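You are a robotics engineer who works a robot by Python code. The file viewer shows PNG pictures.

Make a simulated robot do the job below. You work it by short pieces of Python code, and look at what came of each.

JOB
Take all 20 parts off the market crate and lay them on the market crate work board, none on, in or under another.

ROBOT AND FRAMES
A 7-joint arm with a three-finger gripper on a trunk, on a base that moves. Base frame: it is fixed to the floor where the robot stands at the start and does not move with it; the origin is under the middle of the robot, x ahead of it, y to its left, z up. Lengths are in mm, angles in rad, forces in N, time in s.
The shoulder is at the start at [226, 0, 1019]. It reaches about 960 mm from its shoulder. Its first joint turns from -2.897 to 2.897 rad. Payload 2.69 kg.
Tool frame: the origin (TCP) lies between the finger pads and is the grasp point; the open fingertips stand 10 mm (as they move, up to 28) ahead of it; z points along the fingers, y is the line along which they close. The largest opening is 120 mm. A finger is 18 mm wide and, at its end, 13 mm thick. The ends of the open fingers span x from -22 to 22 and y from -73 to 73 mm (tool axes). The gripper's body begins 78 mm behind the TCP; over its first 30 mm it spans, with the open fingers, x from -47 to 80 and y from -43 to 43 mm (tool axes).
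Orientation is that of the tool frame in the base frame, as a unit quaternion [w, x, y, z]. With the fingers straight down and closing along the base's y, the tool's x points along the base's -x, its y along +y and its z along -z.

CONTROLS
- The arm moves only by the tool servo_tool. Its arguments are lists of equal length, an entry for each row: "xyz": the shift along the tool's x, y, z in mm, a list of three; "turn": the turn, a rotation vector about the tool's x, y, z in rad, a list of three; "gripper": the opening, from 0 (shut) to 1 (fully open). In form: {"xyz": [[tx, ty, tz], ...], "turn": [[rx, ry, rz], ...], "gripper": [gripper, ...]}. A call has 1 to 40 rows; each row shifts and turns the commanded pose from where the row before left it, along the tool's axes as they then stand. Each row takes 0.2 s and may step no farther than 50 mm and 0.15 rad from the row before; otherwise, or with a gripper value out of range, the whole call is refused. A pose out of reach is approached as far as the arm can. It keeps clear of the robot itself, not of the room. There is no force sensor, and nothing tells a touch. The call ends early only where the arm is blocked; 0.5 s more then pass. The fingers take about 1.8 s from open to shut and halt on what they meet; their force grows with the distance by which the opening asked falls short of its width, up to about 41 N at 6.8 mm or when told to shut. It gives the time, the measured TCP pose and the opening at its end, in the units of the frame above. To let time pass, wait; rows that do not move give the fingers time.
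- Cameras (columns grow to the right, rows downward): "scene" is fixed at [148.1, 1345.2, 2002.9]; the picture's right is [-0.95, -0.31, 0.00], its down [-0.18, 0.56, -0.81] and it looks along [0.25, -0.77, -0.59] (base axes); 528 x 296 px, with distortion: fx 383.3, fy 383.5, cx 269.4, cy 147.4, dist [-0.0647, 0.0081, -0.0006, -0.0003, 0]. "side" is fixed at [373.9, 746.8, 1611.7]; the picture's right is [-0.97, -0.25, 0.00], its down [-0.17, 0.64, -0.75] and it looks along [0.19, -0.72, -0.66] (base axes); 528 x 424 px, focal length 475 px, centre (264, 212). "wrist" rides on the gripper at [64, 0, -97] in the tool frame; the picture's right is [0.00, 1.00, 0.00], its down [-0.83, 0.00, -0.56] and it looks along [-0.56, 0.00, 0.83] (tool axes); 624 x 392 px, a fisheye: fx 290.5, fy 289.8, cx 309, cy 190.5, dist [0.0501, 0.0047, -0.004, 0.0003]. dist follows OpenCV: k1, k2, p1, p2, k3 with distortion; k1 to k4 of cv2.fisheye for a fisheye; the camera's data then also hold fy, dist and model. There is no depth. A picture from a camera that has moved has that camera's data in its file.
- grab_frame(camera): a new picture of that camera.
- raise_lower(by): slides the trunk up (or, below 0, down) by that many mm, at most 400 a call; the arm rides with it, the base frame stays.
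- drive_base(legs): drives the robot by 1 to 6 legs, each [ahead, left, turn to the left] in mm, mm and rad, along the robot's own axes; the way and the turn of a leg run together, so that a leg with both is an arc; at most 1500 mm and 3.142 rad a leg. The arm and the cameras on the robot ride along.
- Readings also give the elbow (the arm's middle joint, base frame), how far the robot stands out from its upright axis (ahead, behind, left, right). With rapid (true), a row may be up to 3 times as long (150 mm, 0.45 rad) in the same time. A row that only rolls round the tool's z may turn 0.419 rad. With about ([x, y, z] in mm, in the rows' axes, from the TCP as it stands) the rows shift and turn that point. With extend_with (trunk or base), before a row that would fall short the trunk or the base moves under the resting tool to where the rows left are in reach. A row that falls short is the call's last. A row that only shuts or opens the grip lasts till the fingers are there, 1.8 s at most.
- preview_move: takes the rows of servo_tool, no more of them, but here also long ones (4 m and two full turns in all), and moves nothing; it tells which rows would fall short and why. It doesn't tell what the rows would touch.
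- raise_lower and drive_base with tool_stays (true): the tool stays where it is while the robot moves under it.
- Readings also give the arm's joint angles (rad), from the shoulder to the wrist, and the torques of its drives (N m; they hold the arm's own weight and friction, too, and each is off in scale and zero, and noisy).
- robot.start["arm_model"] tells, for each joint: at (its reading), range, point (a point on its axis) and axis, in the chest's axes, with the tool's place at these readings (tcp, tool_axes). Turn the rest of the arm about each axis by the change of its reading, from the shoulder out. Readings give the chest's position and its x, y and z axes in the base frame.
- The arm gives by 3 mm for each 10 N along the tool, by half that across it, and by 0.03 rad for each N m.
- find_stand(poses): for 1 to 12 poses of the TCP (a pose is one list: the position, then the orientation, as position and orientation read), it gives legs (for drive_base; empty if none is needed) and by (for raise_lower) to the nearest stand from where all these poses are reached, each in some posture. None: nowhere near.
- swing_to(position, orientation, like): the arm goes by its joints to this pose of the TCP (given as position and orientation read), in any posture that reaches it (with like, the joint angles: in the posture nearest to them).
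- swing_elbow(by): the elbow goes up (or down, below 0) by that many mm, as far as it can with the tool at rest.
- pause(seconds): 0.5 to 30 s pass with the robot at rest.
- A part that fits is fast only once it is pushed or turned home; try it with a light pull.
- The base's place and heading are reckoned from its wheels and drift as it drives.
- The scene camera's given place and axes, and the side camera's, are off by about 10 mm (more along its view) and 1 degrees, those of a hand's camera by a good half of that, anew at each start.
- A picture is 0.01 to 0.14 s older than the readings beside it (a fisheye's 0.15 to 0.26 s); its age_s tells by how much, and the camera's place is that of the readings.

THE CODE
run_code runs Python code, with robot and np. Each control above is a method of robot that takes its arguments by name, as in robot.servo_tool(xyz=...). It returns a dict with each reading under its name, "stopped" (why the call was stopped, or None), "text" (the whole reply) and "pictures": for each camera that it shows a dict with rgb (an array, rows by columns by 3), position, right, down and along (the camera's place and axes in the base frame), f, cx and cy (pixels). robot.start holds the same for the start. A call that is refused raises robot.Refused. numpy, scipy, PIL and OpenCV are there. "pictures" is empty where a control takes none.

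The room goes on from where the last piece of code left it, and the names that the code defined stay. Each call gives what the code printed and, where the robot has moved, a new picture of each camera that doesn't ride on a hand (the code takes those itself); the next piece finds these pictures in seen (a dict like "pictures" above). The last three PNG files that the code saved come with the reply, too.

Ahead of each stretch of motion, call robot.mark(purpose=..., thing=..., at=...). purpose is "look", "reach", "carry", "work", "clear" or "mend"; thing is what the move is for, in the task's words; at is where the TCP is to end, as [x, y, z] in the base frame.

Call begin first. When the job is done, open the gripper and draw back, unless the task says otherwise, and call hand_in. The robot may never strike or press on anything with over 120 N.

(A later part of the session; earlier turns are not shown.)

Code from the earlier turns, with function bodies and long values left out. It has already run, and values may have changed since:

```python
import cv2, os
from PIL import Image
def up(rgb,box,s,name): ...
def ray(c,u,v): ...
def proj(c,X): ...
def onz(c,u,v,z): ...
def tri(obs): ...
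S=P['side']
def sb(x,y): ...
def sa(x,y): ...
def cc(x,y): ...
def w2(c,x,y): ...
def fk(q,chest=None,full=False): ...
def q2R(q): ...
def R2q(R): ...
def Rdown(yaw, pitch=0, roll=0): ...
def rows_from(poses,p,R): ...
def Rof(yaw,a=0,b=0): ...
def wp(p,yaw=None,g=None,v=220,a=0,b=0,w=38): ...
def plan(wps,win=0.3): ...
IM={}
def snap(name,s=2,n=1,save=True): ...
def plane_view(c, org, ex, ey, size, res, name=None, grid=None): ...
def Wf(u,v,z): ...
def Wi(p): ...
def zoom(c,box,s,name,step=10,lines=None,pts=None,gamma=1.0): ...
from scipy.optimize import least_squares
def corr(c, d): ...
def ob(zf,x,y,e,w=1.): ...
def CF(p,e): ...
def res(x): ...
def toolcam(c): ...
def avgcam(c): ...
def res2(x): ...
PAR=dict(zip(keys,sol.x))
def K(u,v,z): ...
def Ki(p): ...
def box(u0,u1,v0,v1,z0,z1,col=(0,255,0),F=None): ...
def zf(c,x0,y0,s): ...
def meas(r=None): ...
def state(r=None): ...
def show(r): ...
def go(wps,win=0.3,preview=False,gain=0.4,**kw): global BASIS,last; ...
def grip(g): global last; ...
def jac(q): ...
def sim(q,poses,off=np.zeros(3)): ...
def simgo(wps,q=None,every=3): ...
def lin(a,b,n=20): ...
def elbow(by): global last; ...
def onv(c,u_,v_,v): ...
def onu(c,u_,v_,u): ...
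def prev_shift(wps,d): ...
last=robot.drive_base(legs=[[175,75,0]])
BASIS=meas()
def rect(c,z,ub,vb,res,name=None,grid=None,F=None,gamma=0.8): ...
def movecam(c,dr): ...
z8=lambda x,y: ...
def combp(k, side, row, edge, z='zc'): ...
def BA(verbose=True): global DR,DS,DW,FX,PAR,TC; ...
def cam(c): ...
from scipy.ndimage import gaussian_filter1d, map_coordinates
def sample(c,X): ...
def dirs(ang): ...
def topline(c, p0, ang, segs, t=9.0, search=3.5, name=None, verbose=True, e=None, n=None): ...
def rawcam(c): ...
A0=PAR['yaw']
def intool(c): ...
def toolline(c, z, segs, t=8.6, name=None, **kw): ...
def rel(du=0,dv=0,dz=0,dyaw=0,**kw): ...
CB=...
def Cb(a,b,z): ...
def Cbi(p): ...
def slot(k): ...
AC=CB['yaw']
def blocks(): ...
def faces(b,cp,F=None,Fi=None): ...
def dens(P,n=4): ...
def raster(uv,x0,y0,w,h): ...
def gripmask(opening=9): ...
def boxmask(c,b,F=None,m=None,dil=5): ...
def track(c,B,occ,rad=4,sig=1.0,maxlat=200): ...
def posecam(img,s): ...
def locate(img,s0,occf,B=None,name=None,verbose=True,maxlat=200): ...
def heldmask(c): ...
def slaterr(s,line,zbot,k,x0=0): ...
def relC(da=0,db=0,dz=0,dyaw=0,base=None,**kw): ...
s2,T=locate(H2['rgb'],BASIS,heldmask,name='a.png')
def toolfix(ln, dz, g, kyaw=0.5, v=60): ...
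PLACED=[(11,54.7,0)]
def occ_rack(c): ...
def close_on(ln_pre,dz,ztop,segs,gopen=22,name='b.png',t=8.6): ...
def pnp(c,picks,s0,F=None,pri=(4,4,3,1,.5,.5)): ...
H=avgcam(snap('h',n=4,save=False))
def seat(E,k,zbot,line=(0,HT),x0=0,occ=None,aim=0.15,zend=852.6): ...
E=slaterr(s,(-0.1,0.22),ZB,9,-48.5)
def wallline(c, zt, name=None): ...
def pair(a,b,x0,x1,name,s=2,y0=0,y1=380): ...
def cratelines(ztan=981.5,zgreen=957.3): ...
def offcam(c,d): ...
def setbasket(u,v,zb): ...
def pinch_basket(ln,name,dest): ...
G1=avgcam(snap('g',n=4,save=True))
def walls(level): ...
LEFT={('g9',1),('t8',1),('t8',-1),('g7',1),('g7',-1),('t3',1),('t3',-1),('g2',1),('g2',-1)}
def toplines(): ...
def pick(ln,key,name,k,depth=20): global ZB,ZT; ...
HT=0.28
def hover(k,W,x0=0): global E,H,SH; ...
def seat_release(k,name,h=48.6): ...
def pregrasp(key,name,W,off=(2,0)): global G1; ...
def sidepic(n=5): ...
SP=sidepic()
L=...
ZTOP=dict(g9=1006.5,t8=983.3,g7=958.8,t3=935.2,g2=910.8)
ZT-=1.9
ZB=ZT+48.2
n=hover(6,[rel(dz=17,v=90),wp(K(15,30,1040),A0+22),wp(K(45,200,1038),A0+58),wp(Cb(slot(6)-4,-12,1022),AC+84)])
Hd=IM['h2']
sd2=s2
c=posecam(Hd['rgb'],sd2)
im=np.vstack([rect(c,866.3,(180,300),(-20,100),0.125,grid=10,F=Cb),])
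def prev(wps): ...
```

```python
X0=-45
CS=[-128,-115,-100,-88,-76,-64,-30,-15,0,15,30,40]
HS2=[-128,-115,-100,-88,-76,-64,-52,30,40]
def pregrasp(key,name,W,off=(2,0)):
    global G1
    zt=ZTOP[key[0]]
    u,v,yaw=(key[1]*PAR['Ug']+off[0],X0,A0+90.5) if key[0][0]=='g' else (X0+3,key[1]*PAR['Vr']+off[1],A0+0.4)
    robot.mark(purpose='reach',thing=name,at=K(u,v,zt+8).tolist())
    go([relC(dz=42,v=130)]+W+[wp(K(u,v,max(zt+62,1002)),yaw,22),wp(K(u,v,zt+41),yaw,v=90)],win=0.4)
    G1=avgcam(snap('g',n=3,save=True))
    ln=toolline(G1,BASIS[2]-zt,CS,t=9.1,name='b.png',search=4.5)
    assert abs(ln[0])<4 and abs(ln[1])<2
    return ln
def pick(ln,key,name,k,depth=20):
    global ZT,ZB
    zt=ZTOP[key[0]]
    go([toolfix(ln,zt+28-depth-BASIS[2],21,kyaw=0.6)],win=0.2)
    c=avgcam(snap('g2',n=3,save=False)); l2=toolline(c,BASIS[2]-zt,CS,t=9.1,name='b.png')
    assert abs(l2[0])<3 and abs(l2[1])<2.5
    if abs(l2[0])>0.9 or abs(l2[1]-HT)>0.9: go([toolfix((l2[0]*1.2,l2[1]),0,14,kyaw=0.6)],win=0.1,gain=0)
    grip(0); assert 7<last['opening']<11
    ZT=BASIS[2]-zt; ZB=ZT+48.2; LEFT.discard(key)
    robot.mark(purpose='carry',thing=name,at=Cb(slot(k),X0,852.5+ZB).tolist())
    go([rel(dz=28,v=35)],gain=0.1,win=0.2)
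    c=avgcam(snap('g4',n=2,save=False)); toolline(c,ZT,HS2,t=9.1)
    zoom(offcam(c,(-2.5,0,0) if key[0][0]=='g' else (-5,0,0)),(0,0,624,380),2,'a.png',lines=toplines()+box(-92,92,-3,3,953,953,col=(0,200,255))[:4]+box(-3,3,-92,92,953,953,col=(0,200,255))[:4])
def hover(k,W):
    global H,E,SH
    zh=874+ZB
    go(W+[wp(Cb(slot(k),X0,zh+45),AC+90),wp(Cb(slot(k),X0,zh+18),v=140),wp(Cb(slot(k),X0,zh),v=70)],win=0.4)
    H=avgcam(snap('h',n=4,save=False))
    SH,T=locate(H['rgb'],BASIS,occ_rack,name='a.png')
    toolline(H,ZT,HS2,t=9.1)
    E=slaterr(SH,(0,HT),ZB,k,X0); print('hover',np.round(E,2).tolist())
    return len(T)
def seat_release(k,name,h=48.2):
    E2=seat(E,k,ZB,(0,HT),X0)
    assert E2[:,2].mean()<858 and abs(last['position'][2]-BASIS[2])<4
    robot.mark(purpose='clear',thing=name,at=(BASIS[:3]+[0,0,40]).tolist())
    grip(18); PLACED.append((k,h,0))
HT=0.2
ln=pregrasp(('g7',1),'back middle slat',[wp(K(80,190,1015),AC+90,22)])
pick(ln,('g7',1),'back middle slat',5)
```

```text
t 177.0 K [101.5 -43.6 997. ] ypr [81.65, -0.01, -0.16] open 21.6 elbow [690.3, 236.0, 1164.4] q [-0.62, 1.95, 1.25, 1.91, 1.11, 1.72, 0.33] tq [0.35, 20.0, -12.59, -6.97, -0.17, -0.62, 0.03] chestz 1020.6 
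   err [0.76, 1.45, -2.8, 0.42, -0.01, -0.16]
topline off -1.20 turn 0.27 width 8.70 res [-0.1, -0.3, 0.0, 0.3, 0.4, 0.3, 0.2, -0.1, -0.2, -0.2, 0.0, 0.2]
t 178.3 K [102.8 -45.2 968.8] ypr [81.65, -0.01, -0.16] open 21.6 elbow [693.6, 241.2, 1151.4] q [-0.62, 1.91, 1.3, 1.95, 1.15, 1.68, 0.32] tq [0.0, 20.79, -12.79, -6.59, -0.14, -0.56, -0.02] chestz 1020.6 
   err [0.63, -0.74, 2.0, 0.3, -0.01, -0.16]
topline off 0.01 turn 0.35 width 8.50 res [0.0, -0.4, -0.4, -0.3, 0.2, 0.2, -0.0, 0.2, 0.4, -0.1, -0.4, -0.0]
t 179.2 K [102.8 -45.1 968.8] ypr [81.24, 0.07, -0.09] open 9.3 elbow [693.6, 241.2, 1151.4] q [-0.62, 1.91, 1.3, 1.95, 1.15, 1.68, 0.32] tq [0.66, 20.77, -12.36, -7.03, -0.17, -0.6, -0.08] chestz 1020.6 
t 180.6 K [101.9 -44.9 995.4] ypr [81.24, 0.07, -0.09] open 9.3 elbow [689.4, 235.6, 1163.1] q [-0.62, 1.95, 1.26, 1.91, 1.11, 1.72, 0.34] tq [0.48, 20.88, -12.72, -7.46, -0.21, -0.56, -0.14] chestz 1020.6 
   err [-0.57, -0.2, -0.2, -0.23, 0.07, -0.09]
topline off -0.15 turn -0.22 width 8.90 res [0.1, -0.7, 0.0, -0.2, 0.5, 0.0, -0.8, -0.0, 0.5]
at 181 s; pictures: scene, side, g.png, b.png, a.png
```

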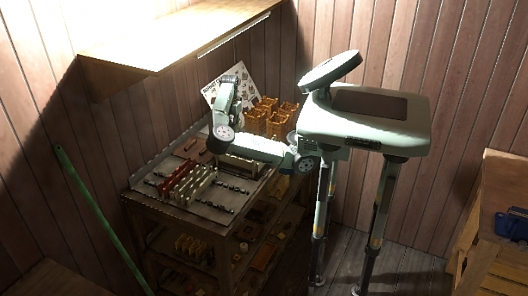

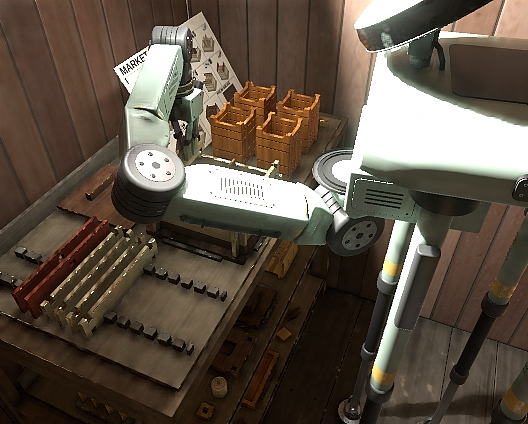

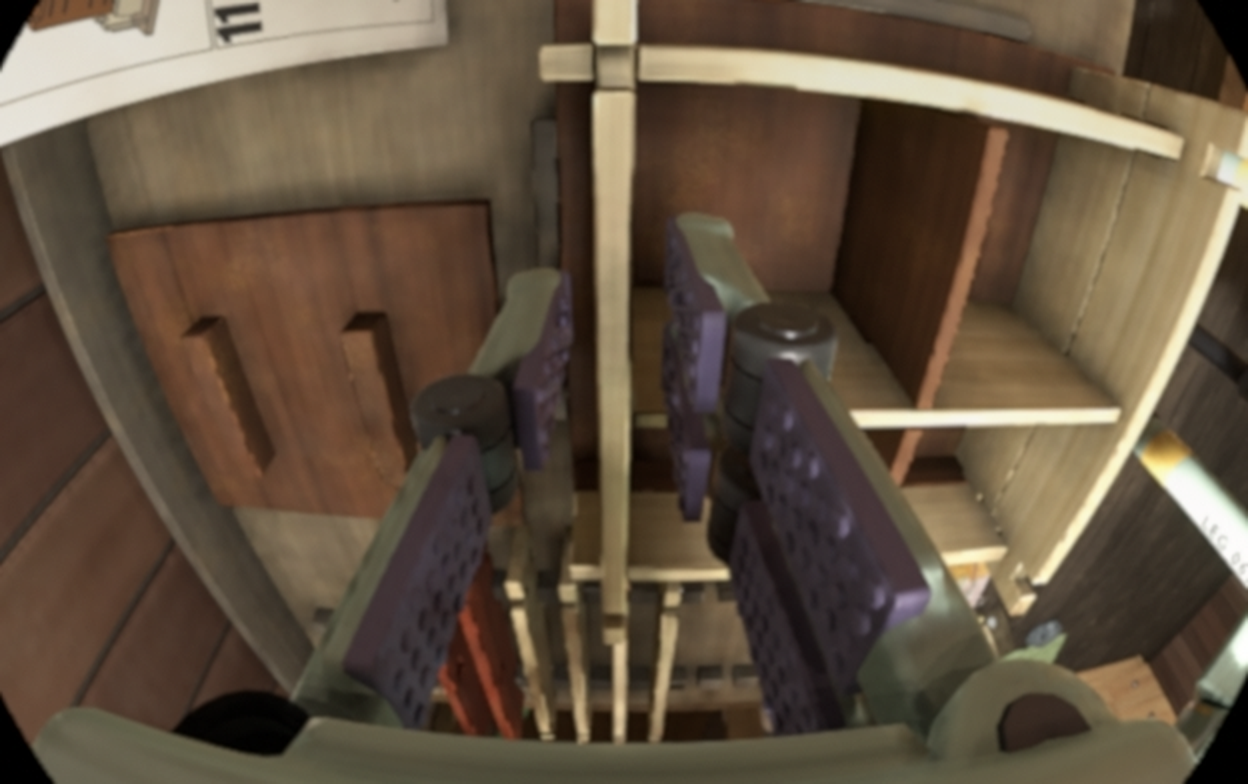

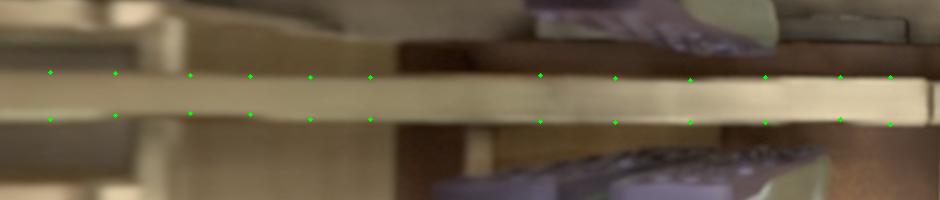

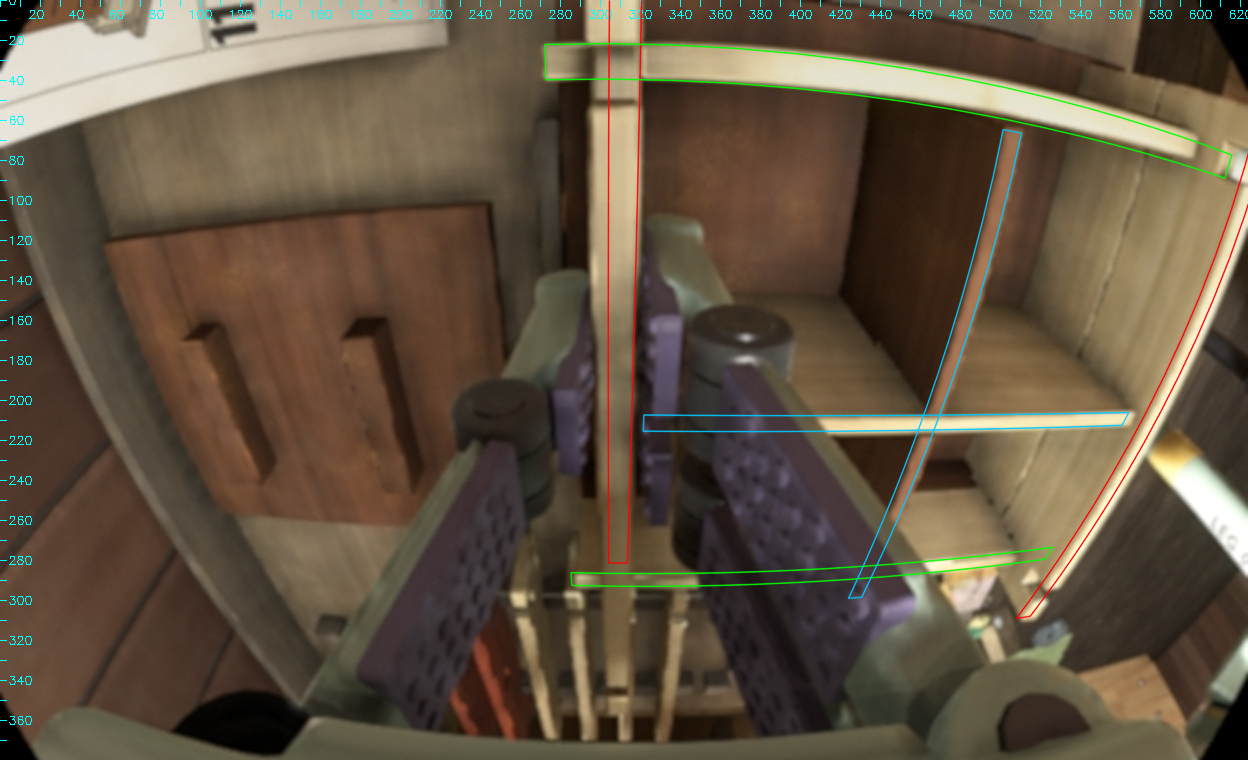

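```python
n=hover(5,[rel(du=5,dz=27,v=90),wp(K(75,130,1025)),wp(Cb(slot(5)+4,X0-10,1012))])
assert n>=5 and np.abs(E[:,0]).max()<3
seat_release(5,'back middle slat')
os.replace('a.png','hov.png')
ln=pregrasp(('g7',-1),'front middle slat',[wp(K(5,150,1012),AC+90,22)],off=(3.5,0))
pick(ln,('g7',-1),'front middle slat',4)
```

```text
t 183.7 K [ 36.3 233.9 930.4] ypr [81.24, -0.06, 0.25] open 9.3 elbow [496.0, 410.8, 1113.2] q [-1.4, 1.8, 1.28, 2.13, 1.22, 1.69, 0.93] tq [0.75, 20.1, -12.89, -6.41, -0.24, -0.51, -0.01] chestz 1021.0 
   err [0.12, -0.13, -0.6, -0.01, -0.06, 0.25]
n 8 rms [0.43, 0.22] true-minus-assumed [-0.16, 0.38, 0.33, 0.22, -0.01, 0.13]
topline off -0.25 turn 0.06 width 8.80 res [-0.1, -0.0, -0.1, 0.4, 0.3, 0.4, 0.4, -0.0, -0.0]
hover [[-0.33, -64.63, 874.08], [-0.38, 65.37, 874.17]]
t 185.3 K [ 36.6 234.  910.2] ypr [81.24, -0.04, 0.57] open 9.3 elbow [493.5, 411.0, 1103.7] q [-1.4, 1.78, 1.32, 2.15, 1.25, 1.67, 0.93] tq [0.92, 20.3, -12.83, -6.3, 0.21, -0.96, 0.03] chestz 1021.0 
   err [-0.15, 0.06, 0.2, -0.01, -0.01, 0.47]
n 7 rms [0.26, 0.31] true-minus-assumed [0.11, -0.61, 0.36, 0.1, -0.14, 0.32]
seated [[0.21, -65.5, 853.3], [0.44, 64.5, 853.68]]
t 185.8 K [ 36.7 233.9 910.2] ypr [81.08, -0.24, 0.1] open 17.6 elbow [493.5, 414.6, 1102.4] q [-1.4, 1.78, 1.32, 2.16, 1.26, 1.66, 0.92] tq [0.0, 19.78, -12.4, -5.07, -0.12, -0.56, -0.09] chestz 1021.0 
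t 188.8 K [ -94.9  -44.  1000.2] ypr [81.08, 0.09, 0.07] open 21.6 elbow [659.6, 277.3, 1169.2] q [-0.75, 1.94, 0.91, 2.41, 0.83, 1.69, -0.11] tq [0.19, 13.9, -7.57, -9.89, -0.1, -0.65, -0.04] chestz 1021.9 
   err [0.25, 0.99, 0.4, -0.15, 0.09, 0.07]
topline off 0.27 turn 0.03 width 8.50 res [0.1, -0.0, 0.0, -0.0, -0.1, -0.0, 0.5, 0.4, -0.1, -0.0, 0.4, 0.0]
t 190.0 K [-95.3 -45.5 967. ] ypr [81.08, 0.09, 0.07] open 21.6 elbow [663.7, 277.5, 1161.5] q [-0.75, 1.91, 0.98, 2.48, 0.9, 1.63, -0.13] tq [0.11, 13.71, -7.89, -9.55, -0.15, -0.56, -0.06] chestz 1021.8 
   err [0.06, -0.88, 0.2, -0.19, 0.09, 0.07]
topline off -0.47 turn 0.01 width 8.70 res [0.2, 0.0, 0.0, 0.0, -0.2, -0.1, -0.1, -0.2, -0.0, 0.0, 0.1, 0.3]
t 191.0 K [-95.1 -45.5 966.8] ypr [81.08, 0.09, 0.07] open 9.3 elbow [663.7, 277.5, 1161.5] q [-0.75, 1.91, 0.99, 2.48, 0.91, 1.63, -0.13] tq [0.24, 14.21, -8.66, -9.15, -0.13, -0.56, -0.02] chestz 1021.8 
t 192.5 K [-95.1 -45.1 995. ] ypr [81.08, 0.01, 0.16] open 9.3 elbow [660.1, 278.3, 1168.5] q [-0.75, 1.93, 0.92, 2.42, 0.84, 1.68, -0.11] tq [0.33, 14.93, -7.82, -9.83, -0.05, -0.63, -0.09] chestz 1021.8 
   err [0.28, -0.18, 0.12, -0.11, 0.01, 0.16]
topline off -0.04 turn 0.09 width 8.80 res [0.1, 0.1, -0.2, -0.3, 0.1, -0.1, -0.2, -0.0, 0.1]
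at 192 s; pictures: scene, side, g.png, b.png, a.png
```

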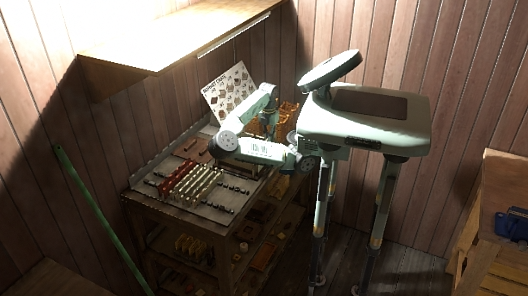

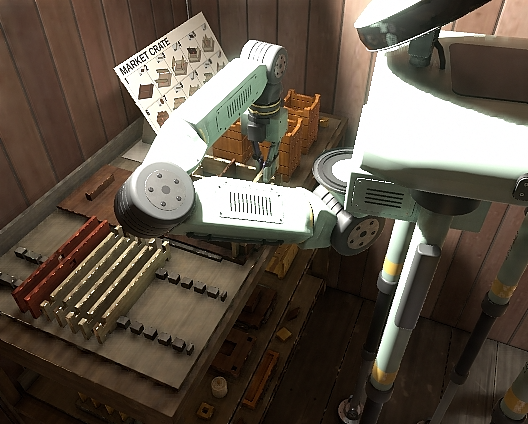

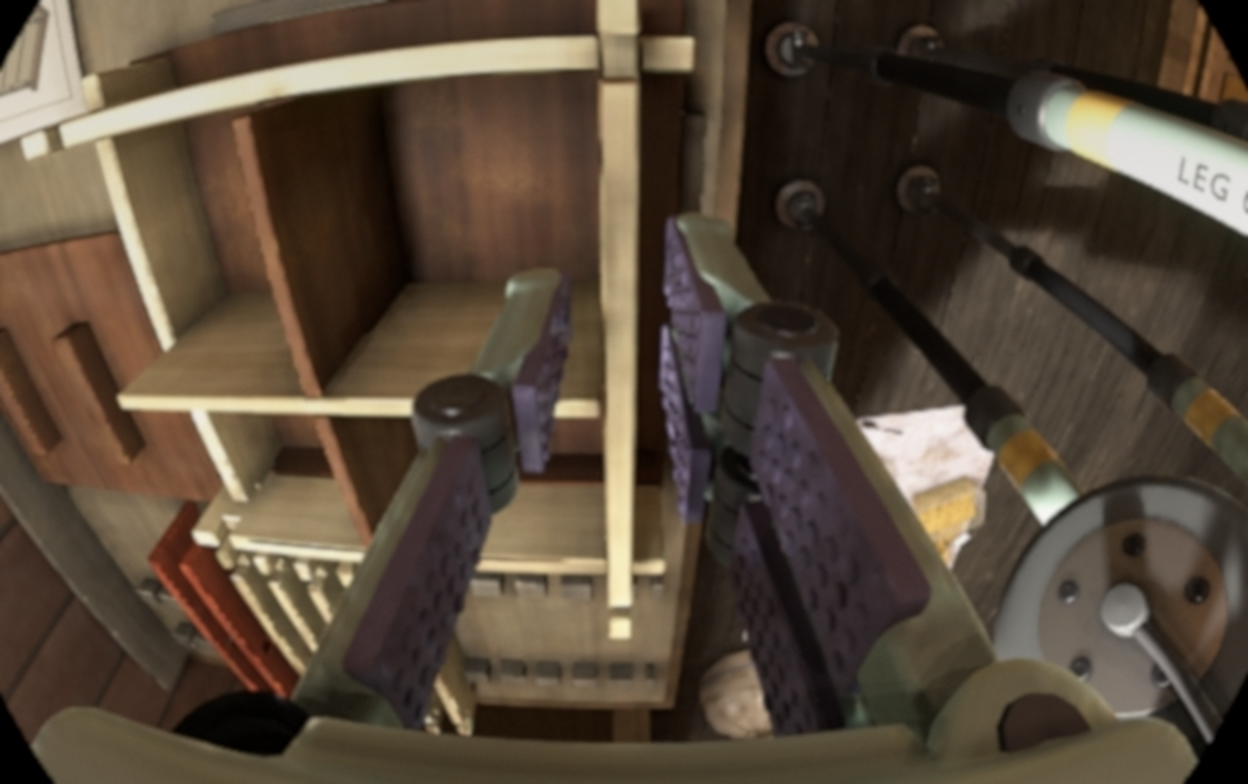

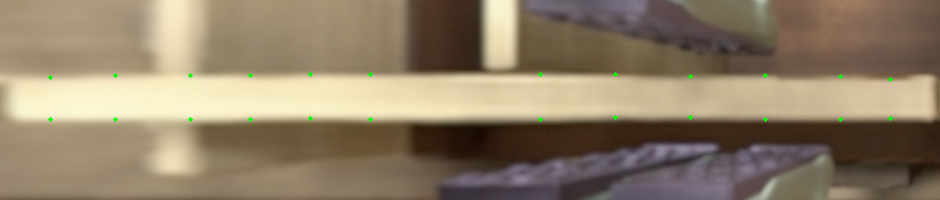

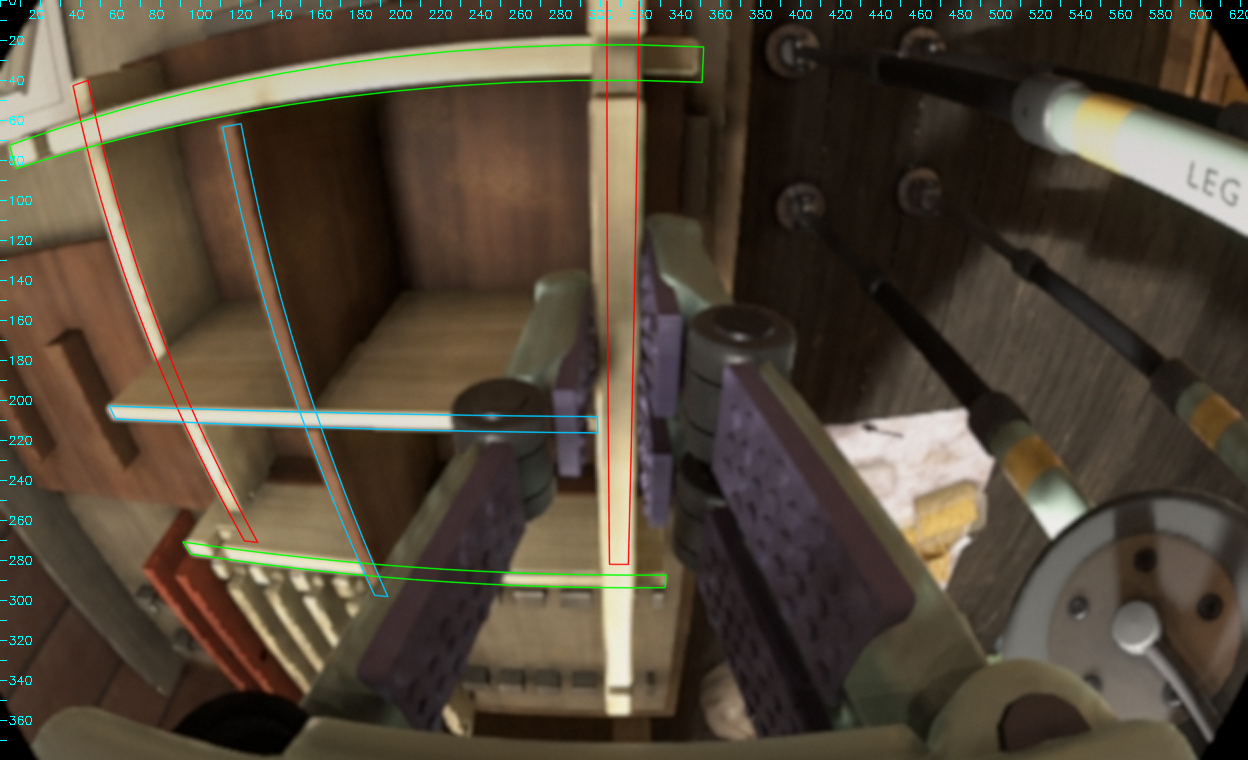

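```python
NB={}
def neighbours(c_img,s,k,name=None):
    c=posecam(c_img,s); out={}
    for kk,h,b0 in PLACED:
        if 1<=kk-k<=3:
            segs=[-88,-80,-72,-64,-56,-48] if kk-k==1 else [-88,-76,-64,-52,-40,-28,-16] + ([0,15,30,45] if kk-k==3 else [])
            r=topline(c,Cb(slot(kk),0,CB['z0']+h),AC+90,segs,t=8.8,verbose=False,search=2.5)
            out[kk]=round(float(-(r[0]-65*np.tan(np.radians(r[1])))),2)
    return out
n=hover(4,[rel(du=-5,dz=27,v=90),wp(K(-65,130,1025)),wp(Cb(slot(4)-6,X0-10,1012))])
print(neighbours(H['rgb'],SH,4))
assert n>=5 and np.abs(E[:,0]).max()<3
seat_release(4,'front middle slat')
```

```text
t 195.5 K [  4.9 235.  931.1] ypr [81.24, -0.16, 0.01] open 9.3 elbow [468.9, 421.2, 1102.6] q [-1.47, 1.76, 1.23, 2.22, 1.21, 1.72, 0.91] tq [0.7, 18.75, -11.6, -5.88, 0.03, -0.62, -0.08] chestz 1020.5 
   err [-1.27, 1.3, 0.82, -0.01, -0.16, 0.01]
n 6 rms [0.93, 0.15] true-minus-assumed [0.06, 0.65, 2.21, -0.07, 1.69, -0.25]
topline off 0.18 turn 0.06 width 8.70 res [-0.0, -0.0, -0.1, 0.2, 0.0, 0.2, -0.5, -0.3, 0.0]
hover [[-0.3, -65.42, 877.12], [0.33, 64.53, 873.43]]
{7: -1.0, 6: -0.23, 5: 0.27}
t 197.0 K [  5.2 233.3 908.5] ypr [81.24, -0.16, 0.01] open 9.3 elbow [466.6, 422.7, 1092.1] q [-1.47, 1.74, 1.27, 2.25, 1.25, 1.7, 0.91] tq [0.03, 18.29, -12.03, -5.75, -0.18, -0.57, -0.08] chestz 1020.5 
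   err [-0.61, -1.0, -0.61, -0.01, -0.1, 0.01]
n 5 rms [0.14, 0.17] true-minus-assumed [0.5, -0.06, 1.8, -0.02, 2.05, -0.36]
seated [[0.4, -66.47, 855.35], [0.91, 63.45, 850.85]]
t 197.6 K [  5.3 233.3 908.5] ypr [81.24, -0.16, 0.01] open 17.8 elbow [466.6, 422.7, 1092.1] q [-1.47, 1.74, 1.27, 2.25, 1.25, 1.7, 0.91] tq [1.0, 19.81, -11.65, -5.86, -0.08, -0.53, -0.06] chestz 1020.5
at 198 s; pictures: scene, side, a.png, seat.png
```

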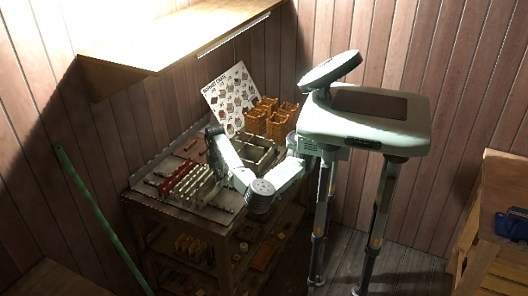

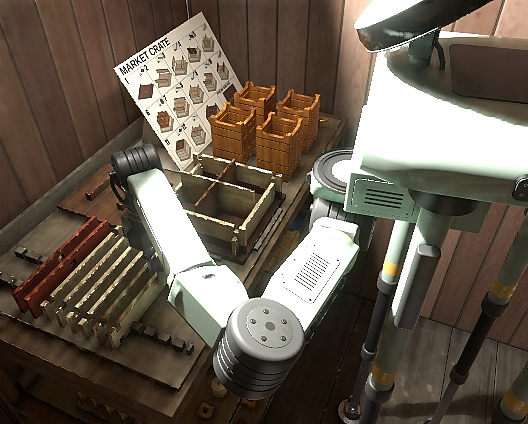

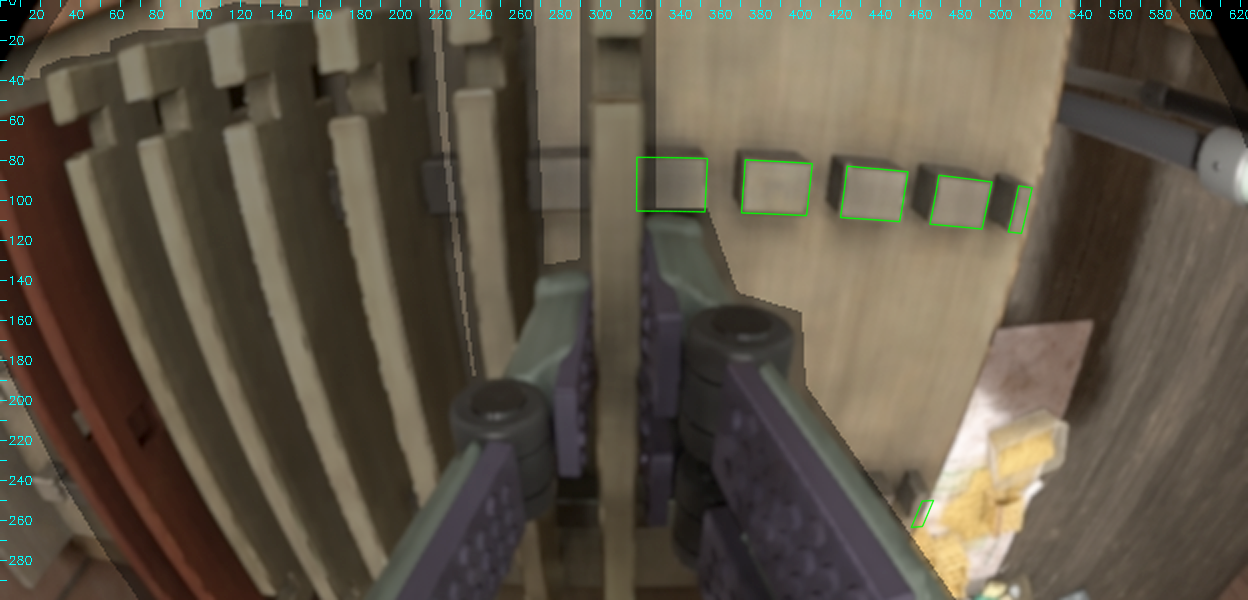

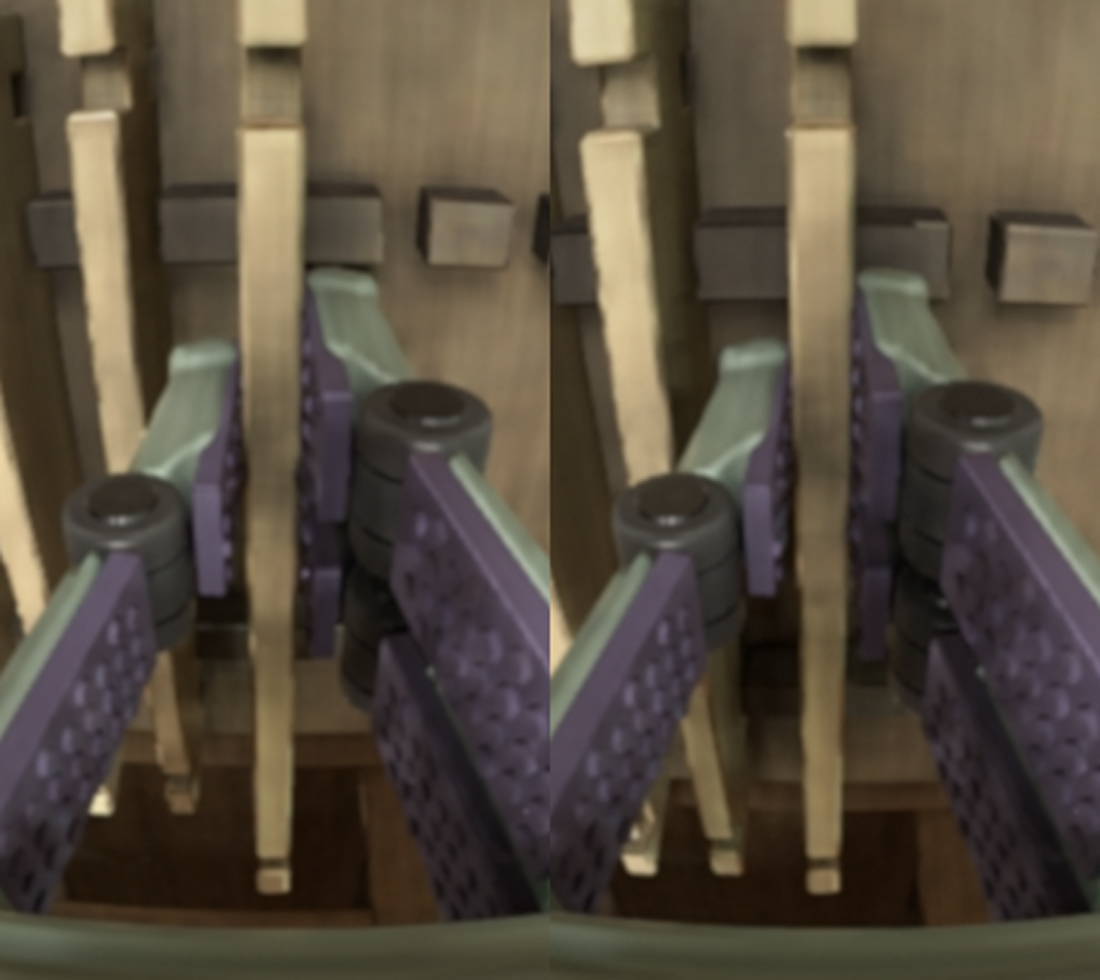

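```python
def edgept(c,p,e,n,half=3,rng=2.0):
    w=np.arange(-rng-2,rng+2.01,0.1); s=np.arange(-half,half+.1,0.75)
    im,uv=sample(c,p+s[:,None,None]*e+w[None,:,None]*n)
    if uv[...,1].min()<1 or uv[...,1].max()>360 or uv[...,0].max()>620: return None
    g=np.linalg.norm(gaussian_filter1d(im.mean(0),2.5,axis=0,order=1),axis=1); m=np.abs(w)<=rng
    i=np.argmax(np.where(m,g,0)); return w[i],proj(c,p+w[i]*n)[0],g[i]*10
AE=-190.
def rack_edges(k):
    ea,eb=dirs(CB['yaw']); Ls=[]
    Ls.append(('blk+',Cb(slot(k+1)-CB['sw']/2,-65,CB['zc']),eb,ea,0.25,4,1.6))
    Ls.append(('blk-',Cb(slot(k-1)+CB['sw']/2 if k>0 else slot(0)-CB['sw']/2-5.5,-66,CB['zc']),eb,ea,0.25 if k>0 else 0.4,3,1.6))
    for b in range(-100,101,15):
        if slot(k)-AE>95 or b<-45: Ls.append(('board',Cb(AE,b,CB['z0']),eb,ea,0.7,5,3))
    for kk,h,b0 in PLACED:
        if 1<=kk-k<=3:
            for b in {1:[-86,-72,-58,-44],2:[-86,-65,-45,-25],3:[-86,-60,-30,0,25]}[kk-k]:
                for sg in (-1,1): Ls.append(('slat%d'%kk,Cb(slot(kk)+sg*4.4,b,CB['z0']+h),eb,ea,1.6,4,2))
    return Ls
def rob(r,c=2.): return np.sign(r)*c*np.sqrt(np.log1p((r/c)**2))
def locate2(img,s0,occf,Ls,B=None,name=None,verbose=True,skip=()):
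    s0=np.array(s0[:6]); s=s0+np.r_[0,0,1,0,0,0]; m0=s0+np.r_[0,0,1,0,-0.35,0]; B=B or blocks()
    for rad in (4,2,1):
        c=posecam(img,s); occ=occf(c); T=track(c,B,occ,rad,maxlat=170)
        X=np.array([t['X'] for t in T]).reshape(-1,3); UV=np.array([t['uv'] for t in T]).reshape(-1,2); SG=np.array([t['s'] for t in T]).reshape(-1,2)*1.5
        gm=gripmask(9); gm[:,293:324]=1
        EP=[]
        for nm,p,e,n,sg,half,rng in Ls:
            q=np.round(proj(c,p)[0]).astype(int)
            if not(0<=q[0]<624 and 0<=q[1]<392) or gm[q[1],q[0]]: continue
            r=edgept(c,p,e,n,half,rng+(1.0 if rad==4 else 0))
            if r is not None: EP.append((nm,p,e,n,sg,r[1],r[2]))
        def eres(cx):
            out=[]
            for nm,p,e,n,sg,uv,g in EP:
                a=proj(cx,[p,p+e,p+n]); t=a[1]-a[0]; nn=np.array([t[1],-t[0]]); out.append((uv-a[0])@nn/((a[2]-a[0])@nn))
            return np.array(out)
        SE=np.array([(x[4] if x[0] not in skip else 1e3) for x in EP])
        def f(x):
            cx=posecam(img,x); rb=((proj(cx,X)-UV)/SG).ravel() if len(T) else []
            return np.r_[rob(np.r_[rb,eres(cx)/SE]),(x-m0)/[3,3,1.3,1,.3,.25]]
        sol=least_squares(f,s); s=sol.x
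    c=posecam(img,s); er=eres(c)
    if verbose:
        print('blocks',[(t['b']['row'],t['b']['k'],round(float(r[0]),1)) for t,r in zip(T,proj(c,X)-UV)] if len(T) else [],'true-minus-assumed',np.round(np.r_[Cbi(s[:3])-Cbi(s0[:3]),s[3:]-s0[3:]],2).tolist())
        for nm in dict.fromkeys(x[0] for x in EP): print('   ',nm,np.round([r for x,r in zip(EP,er) if x[0]==nm],1).tolist())
    if name:
        L=[]
        for t in T:
            P=faces(t['b']['b'],c['position'])['top']; L+=[(P[i],P[(i+1)%4]) for i in range(4)]
        L+=[(x[1]-3*x[2],x[1]+3*x[2],(255,0,0)) for x in EP]
        zoom(c,(150,0,550,300),3,name,lines=L,gamma=0.75)
    return s,T
PL_=PLACED.pop()
h3=IM['h3']; Bh=BASIS.copy()
c=posecam(H['rgb'],SH); print([Cbi(onz(c,x,y,851.5)).round(1).tolist() for x,y in [(531,30),(517,110),(499,165),(470,240)]])
Bh0=Bh.copy(); Bh0[2]+=21.5
for AE in (-180.,):
    s_,T=locate2(H['rgb'],Bh0,occ_rack,rack_edges(4),name='a.png',skip=('board',)); print(np.round(slaterr(s_,(0,HT),ZB,4,X0),2).tolist())
    s_,T=locate2(h3['rgb'],Bh,occ_rack,rack_edges(4),skip=('board',)); print(np.round(slaterr(s_,(0,HT),ZB,4,X0),2).tolist())
PLACED.append(PL_)
```

```text
[[-190.9, -115.3, 851.5], [-192.3, -58.6, 851.5], [-189.8, -14.5, 851.5], [-187.4, 60.0, 851.5]]
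blocks [(-1, -1, -0.1), (-1, 0, 0.1), (-1, 1, 0.1), (-1, 2, -0.1), (-1, 3, -0.1), (1, -1, -0.5)] true-minus-assumed [-0.24, -1.69, 3.12, -0.06, -0.28, -0.34]
    blk+ [0.3]
    blk- [0.1]
    board [1.1, 0.7, -1.7, -2.3, -2.2, -1.8, -2.3, 2.2, 1.8, -1.5, 0.1, -2.9, -1.5]
    slat7 [-1.2, -0.4, -1.4, -0.4, -1.4, -0.5, -1.8, -0.5, -1.7, -0.7]
    slat6 [-0.5, 0.3, -0.5, 0.2, -0.6, 0.3, -0.7, 0.2]
    slat5 [0.9, -0.1, -0.1, 0.1, 0.6, 0.1, 0.6, 0.1]
[[-0.37, -65.83, 877.33], [0.24, 64.17, 878.11]]
blocks [(-1, -1, -0.1), (-1, 0, 0.1), (-1, 1, -0.0), (-1, 2, -0.2), (1, -1, -0.0)] true-minus-assumed [0.34, -1.76, 2.42, 0.09, -0.22, -0.35]
    blk+ [0.3]
    blk- [0.7]
    board [0.7, 0.8, -2.9, -2.9, -2.6, -2.1, -2.1, 1.4, 1.7, -1.3, -0.2, 3.0, -2.9]
    slat7 [-1.3, 0.0, -1.4, -0.2, -1.6, -0.3, -1.7, -0.5, -1.7, -0.7]
    slat6 [-0.4, 0.4, -0.6, 0.3, -0.7, 0.1, -0.8, -0.1]
    slat5 [-0.2, 0.0, 0.0, 0.0, 0.9, -0.1, -0.1, 0.0]
[[0.28, -65.96, 855.15], [0.54, 64.04, 855.79]]
at 198 s; pictures: a.png
```

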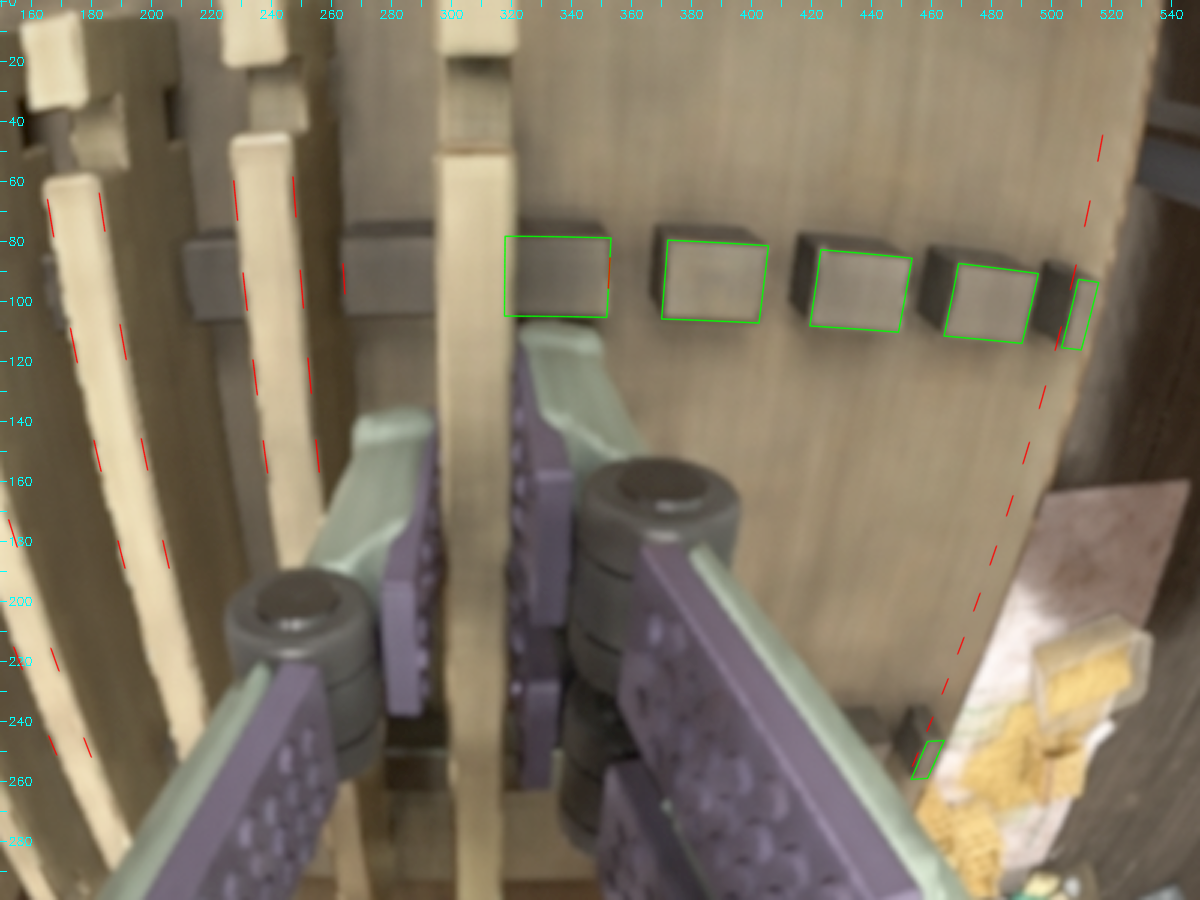

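```python
AE=-191.3
PL_=PLACED.pop(); s_,T=locate2(H['rgb'],Bh0,occ_rack,rack_edges(4),skip=('board',)); PLACED.append(PL_)
ln=pregrasp(('t3',1),'lower left side slat',[wp(K(-10,195,995),AC+65,22)])
pick(ln,('t3',1),'lower left side slat',3)
```

```text
blocks [(-1, -1, -0.1), (-1, 0, 0.1), (-1, 1, 0.1), (-1, 2, -0.1), (-1, 3, -0.1), (1, -1, -0.5)] true-minus-assumed [-0.24, -1.69, 3.12, -0.06, -0.28, -0.34]
    blk+ [0.3]
    blk- [0.1]
    board [0.4, 1.2, 1.3, 0.9, 1.2, 1.4, 3.0, 3.0, 1.7, 1.7, 2.1, 1.9, 2.0, 1.8]
    slat7 [-1.2, -0.4, -1.4, -0.4, -1.4, -0.5, -1.8, -0.5, -1.7, -0.7]
    slat6 [-0.5, 0.3, -0.5, 0.2, -0.6, 0.3, -0.7, 0.2]
    slat5 [0.9, -0.1, -0.1, 0.1, 0.6, 0.1, 0.6, 0.1]
t 201.4 K [-41.7  97.4 975.9] ypr [-8.6, 0.24, 0.1] open 21.6 elbow [536.6, 387.8, 1134.4] q [-1.24, 1.83, 1.0, 2.4, 0.97, 1.74, 2.01] tq [-0.26, 15.64, -8.84, -8.29, -0.02, -0.59, -0.08] chestz 1020.3 
   err [0.26, -0.65, -0.3, 0.27, 0.24, 0.1]
topline off -0.40 turn -0.14 width 8.55 res [-0.8, -0.1, 0.0, 0.0, -0.0, 0.1, 0.3, -0.0, 0.7, -0.0, -0.1, 0.0]
t 202.6 K [-41.8  97.4 944.5] ypr [-8.6, 0.12, 0.11] open 21.6 elbow [542.1, 389.1, 1119.0] q [-1.24, 1.8, 1.08, 2.45, 1.05, 1.7, 1.99] tq [-0.05, 15.37, -9.26, -7.46, -0.15, -0.48, 0.05] chestz 1020.4 
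   err [0.06, 0.0, 1.3, -0.04, 0.12, 0.11]
topline off 0.45 turn -0.00 width 8.40 res [-0.1, -0.0, 0.1, 0.1, -0.0, -0.2, -0.2, 0.1, 0.3, -0.1, -0.0, 0.1]
t 203.6 K [-42.   97.6 944.4] ypr [-8.6, 0.12, 0.11] open 9.1 elbow [539.6, 391.9, 1119.5] q [-1.24, 1.79, 1.08, 2.45, 1.05, 1.7, 1.99] tq [0.01, 16.06, -9.63, -8.24, -0.21, -0.56, -0.05] chestz 1020.3 
t 205.1 K [-41.6  97.2 970.9] ypr [-8.6, 0.23, -0.02] open 9.1 elbow [539.9, 387.8, 1132.4] q [-1.24, 1.84, 1.01, 2.4, 0.97, 1.73, 2.01] tq [0.37, 15.68, -9.07, -8.1, -0.04, -0.59, -0.1] chestz 1019.0 
   err [0.26, -0.16, -0.82, -0.02, 0.23, -0.02]
topline off -0.54 turn 0.15 width 9.40 res [0.4, 0.4, -0.0, -0.1, 0.0, -0.0, -0.1, 0.0, 0.0]
at 205 s; pictures: scene, side, g.png, b.png, a.png
```

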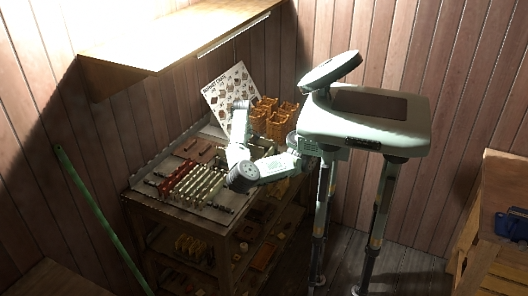

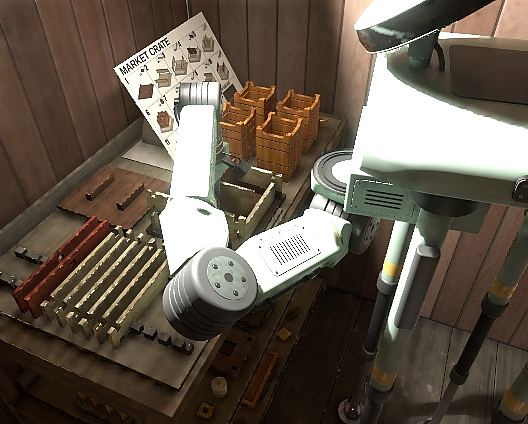

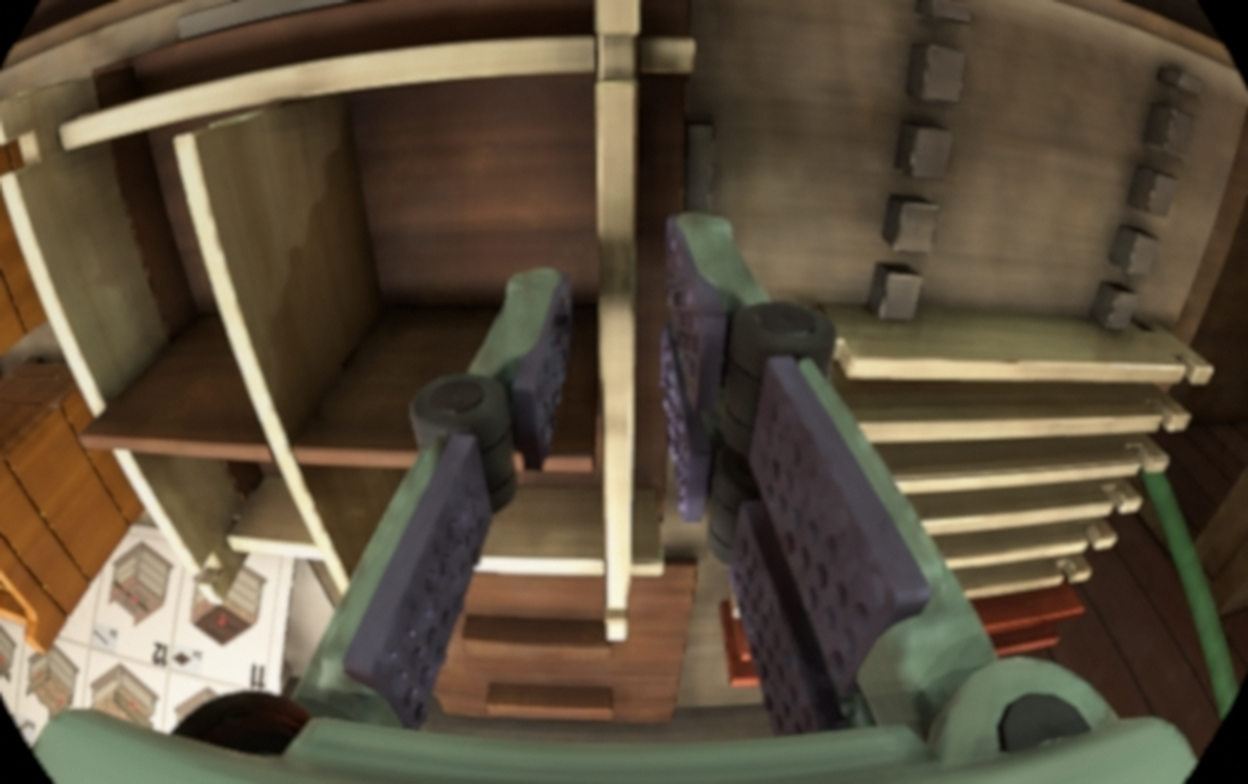

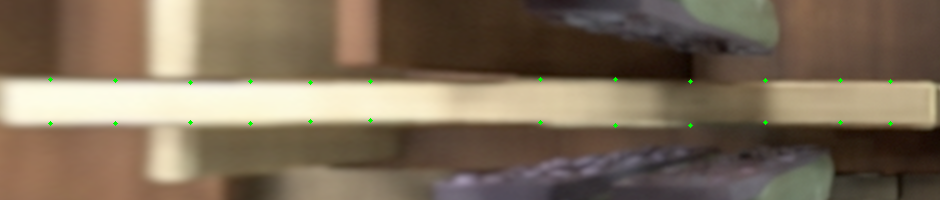

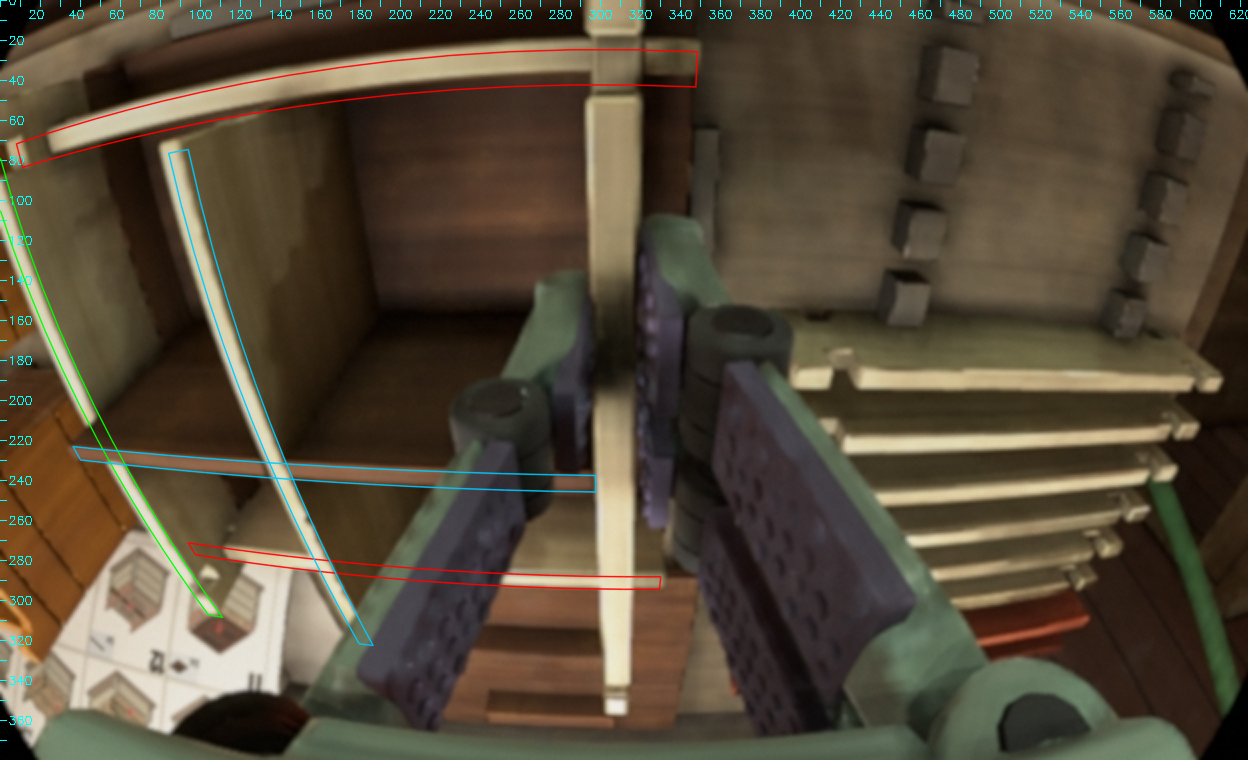

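```python
AE=-190.2
def rack_edges2(k): return [(x[0],x[1],x[2],x[3],1.5 if x[0]=='board' else x[4],*x[5:]) for x in rack_edges(k)]
def hover(k,W):
    global H,E,SH
    zh=873.5+ZB
    go(W+[wp(Cb(slot(k),X0,zh+45),AC+90),wp(Cb(slot(k),X0,zh+18),v=140),wp(Cb(slot(k),X0,zh),v=70)],win=0.4)
    H=avgcam(snap('h',n=4,save=False))
    SH,T=locate2(H['rgb'],BASIS,occ_rack,rack_edges2(k),name='hov.png')
    toolline(H,ZT,HS2,t=9.1)
    E=slaterr(SH,(0,HT),ZB,k,X0); print('hover',np.round(E,2).tolist())
def seat(E,k,zbot,line,x0,aim=0.1,zend=852.8,locf=None):
    da=aim-E[:,0].mean(); zb_=0.7*(BASIS[2]-zbot)+0.3*(E[:,2].mean()-1.7)
    dy=np.degrees((E[1,0]-E[0,0])/(E[1,1]-E[0,1])); dy=0 if abs(dy)<0.35 else dy*0.6
    da+=np.radians(dy)*(E[:,1].mean()-Cbi(BASIS[:3])[1])
    go([relC(da=da,dyaw=dy,dz=-2,v=15),relC(da=da,dyaw=dy,dz=CB['zc']-4-zb_,v=25),relC(da=da,dyaw=dy,dz=zend-zb_,v=30)],win=0.2,gain=0)
    c=avgcam(snap('h3',n=3,save=False))
    s,T=locate2(c['rgb'],BASIS,occ_rack,rack_edges2(k),verbose=False); E2=slaterr(s,line,zbot,k,x0); print('seated',np.round(E2,2).tolist())
    Image.fromarray(cv2.resize(np.hstack([H['rgb'][:,200:420],c['rgb'][:,200:420]]),None,fx=2.5,fy=2.5,interpolation=cv2.INTER_CUBIC)).save('seat.png')
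    return E2
hover(3,[rel(dv=10,dz=48,v=100),wp(K(-35,170,1022),A0+48),wp(Cb(slot(3),X0-8,1010),AC+84)])
```

```text
t 209.2 K [-23.3 233.2 930. ] ypr [81.24, -0.35, -0.3] open 9.1 elbow [423.7, 416.6, 1134.3] q [-1.6, 1.86, 1.23, 2.3, 1.14, 1.61, 0.96] tq [-0.03, 17.02, -10.91, -7.05, -0.02, -0.62, -0.15] chestz 1019.8 
   err [0.56, -0.29, -0.22, -0.01, -0.35, -0.3]
blocks [(-1, -1, 0.0), (-1, 0, 0.0), (-1, 1, 0.1), (-1, 2, 2.1)] true-minus-assumed [0.34, -0.5, 1.24, -0.32, -0.15, -0.38]
    blk+ [-0.2]
    blk- [0.9]
    board [-2.9, -2.4, -2.3, 1.3, -2.4, 1.5, -1.5, -1.4, -1.3, -1.0, -1.0, -1.0]
    slat6 [-0.7, 0.3, -1.0, 0.2, -1.1, 0.1, -1.2, -0.1, 1.1, -0.2]
    slat5 [-0.4, -0.1, -0.4, 0.1, -0.3, 0.3, -0.2, 0.3]
    slat4 [-0.6, -0.7, -0.6, -0.6, 0.2, -0.5, -0.4, -0.5]
topline off -0.39 turn 0.06 width 9.00 res [0.0, 0.2, 0.0, -0.3, -0.7, -0.4, -0.4, 0.0, 0.0]
hover [[0.88, -65.33, 874.55], [2.07, 64.66, 875.22]]
at 209 s; pictures: scene, side, hov.png
```

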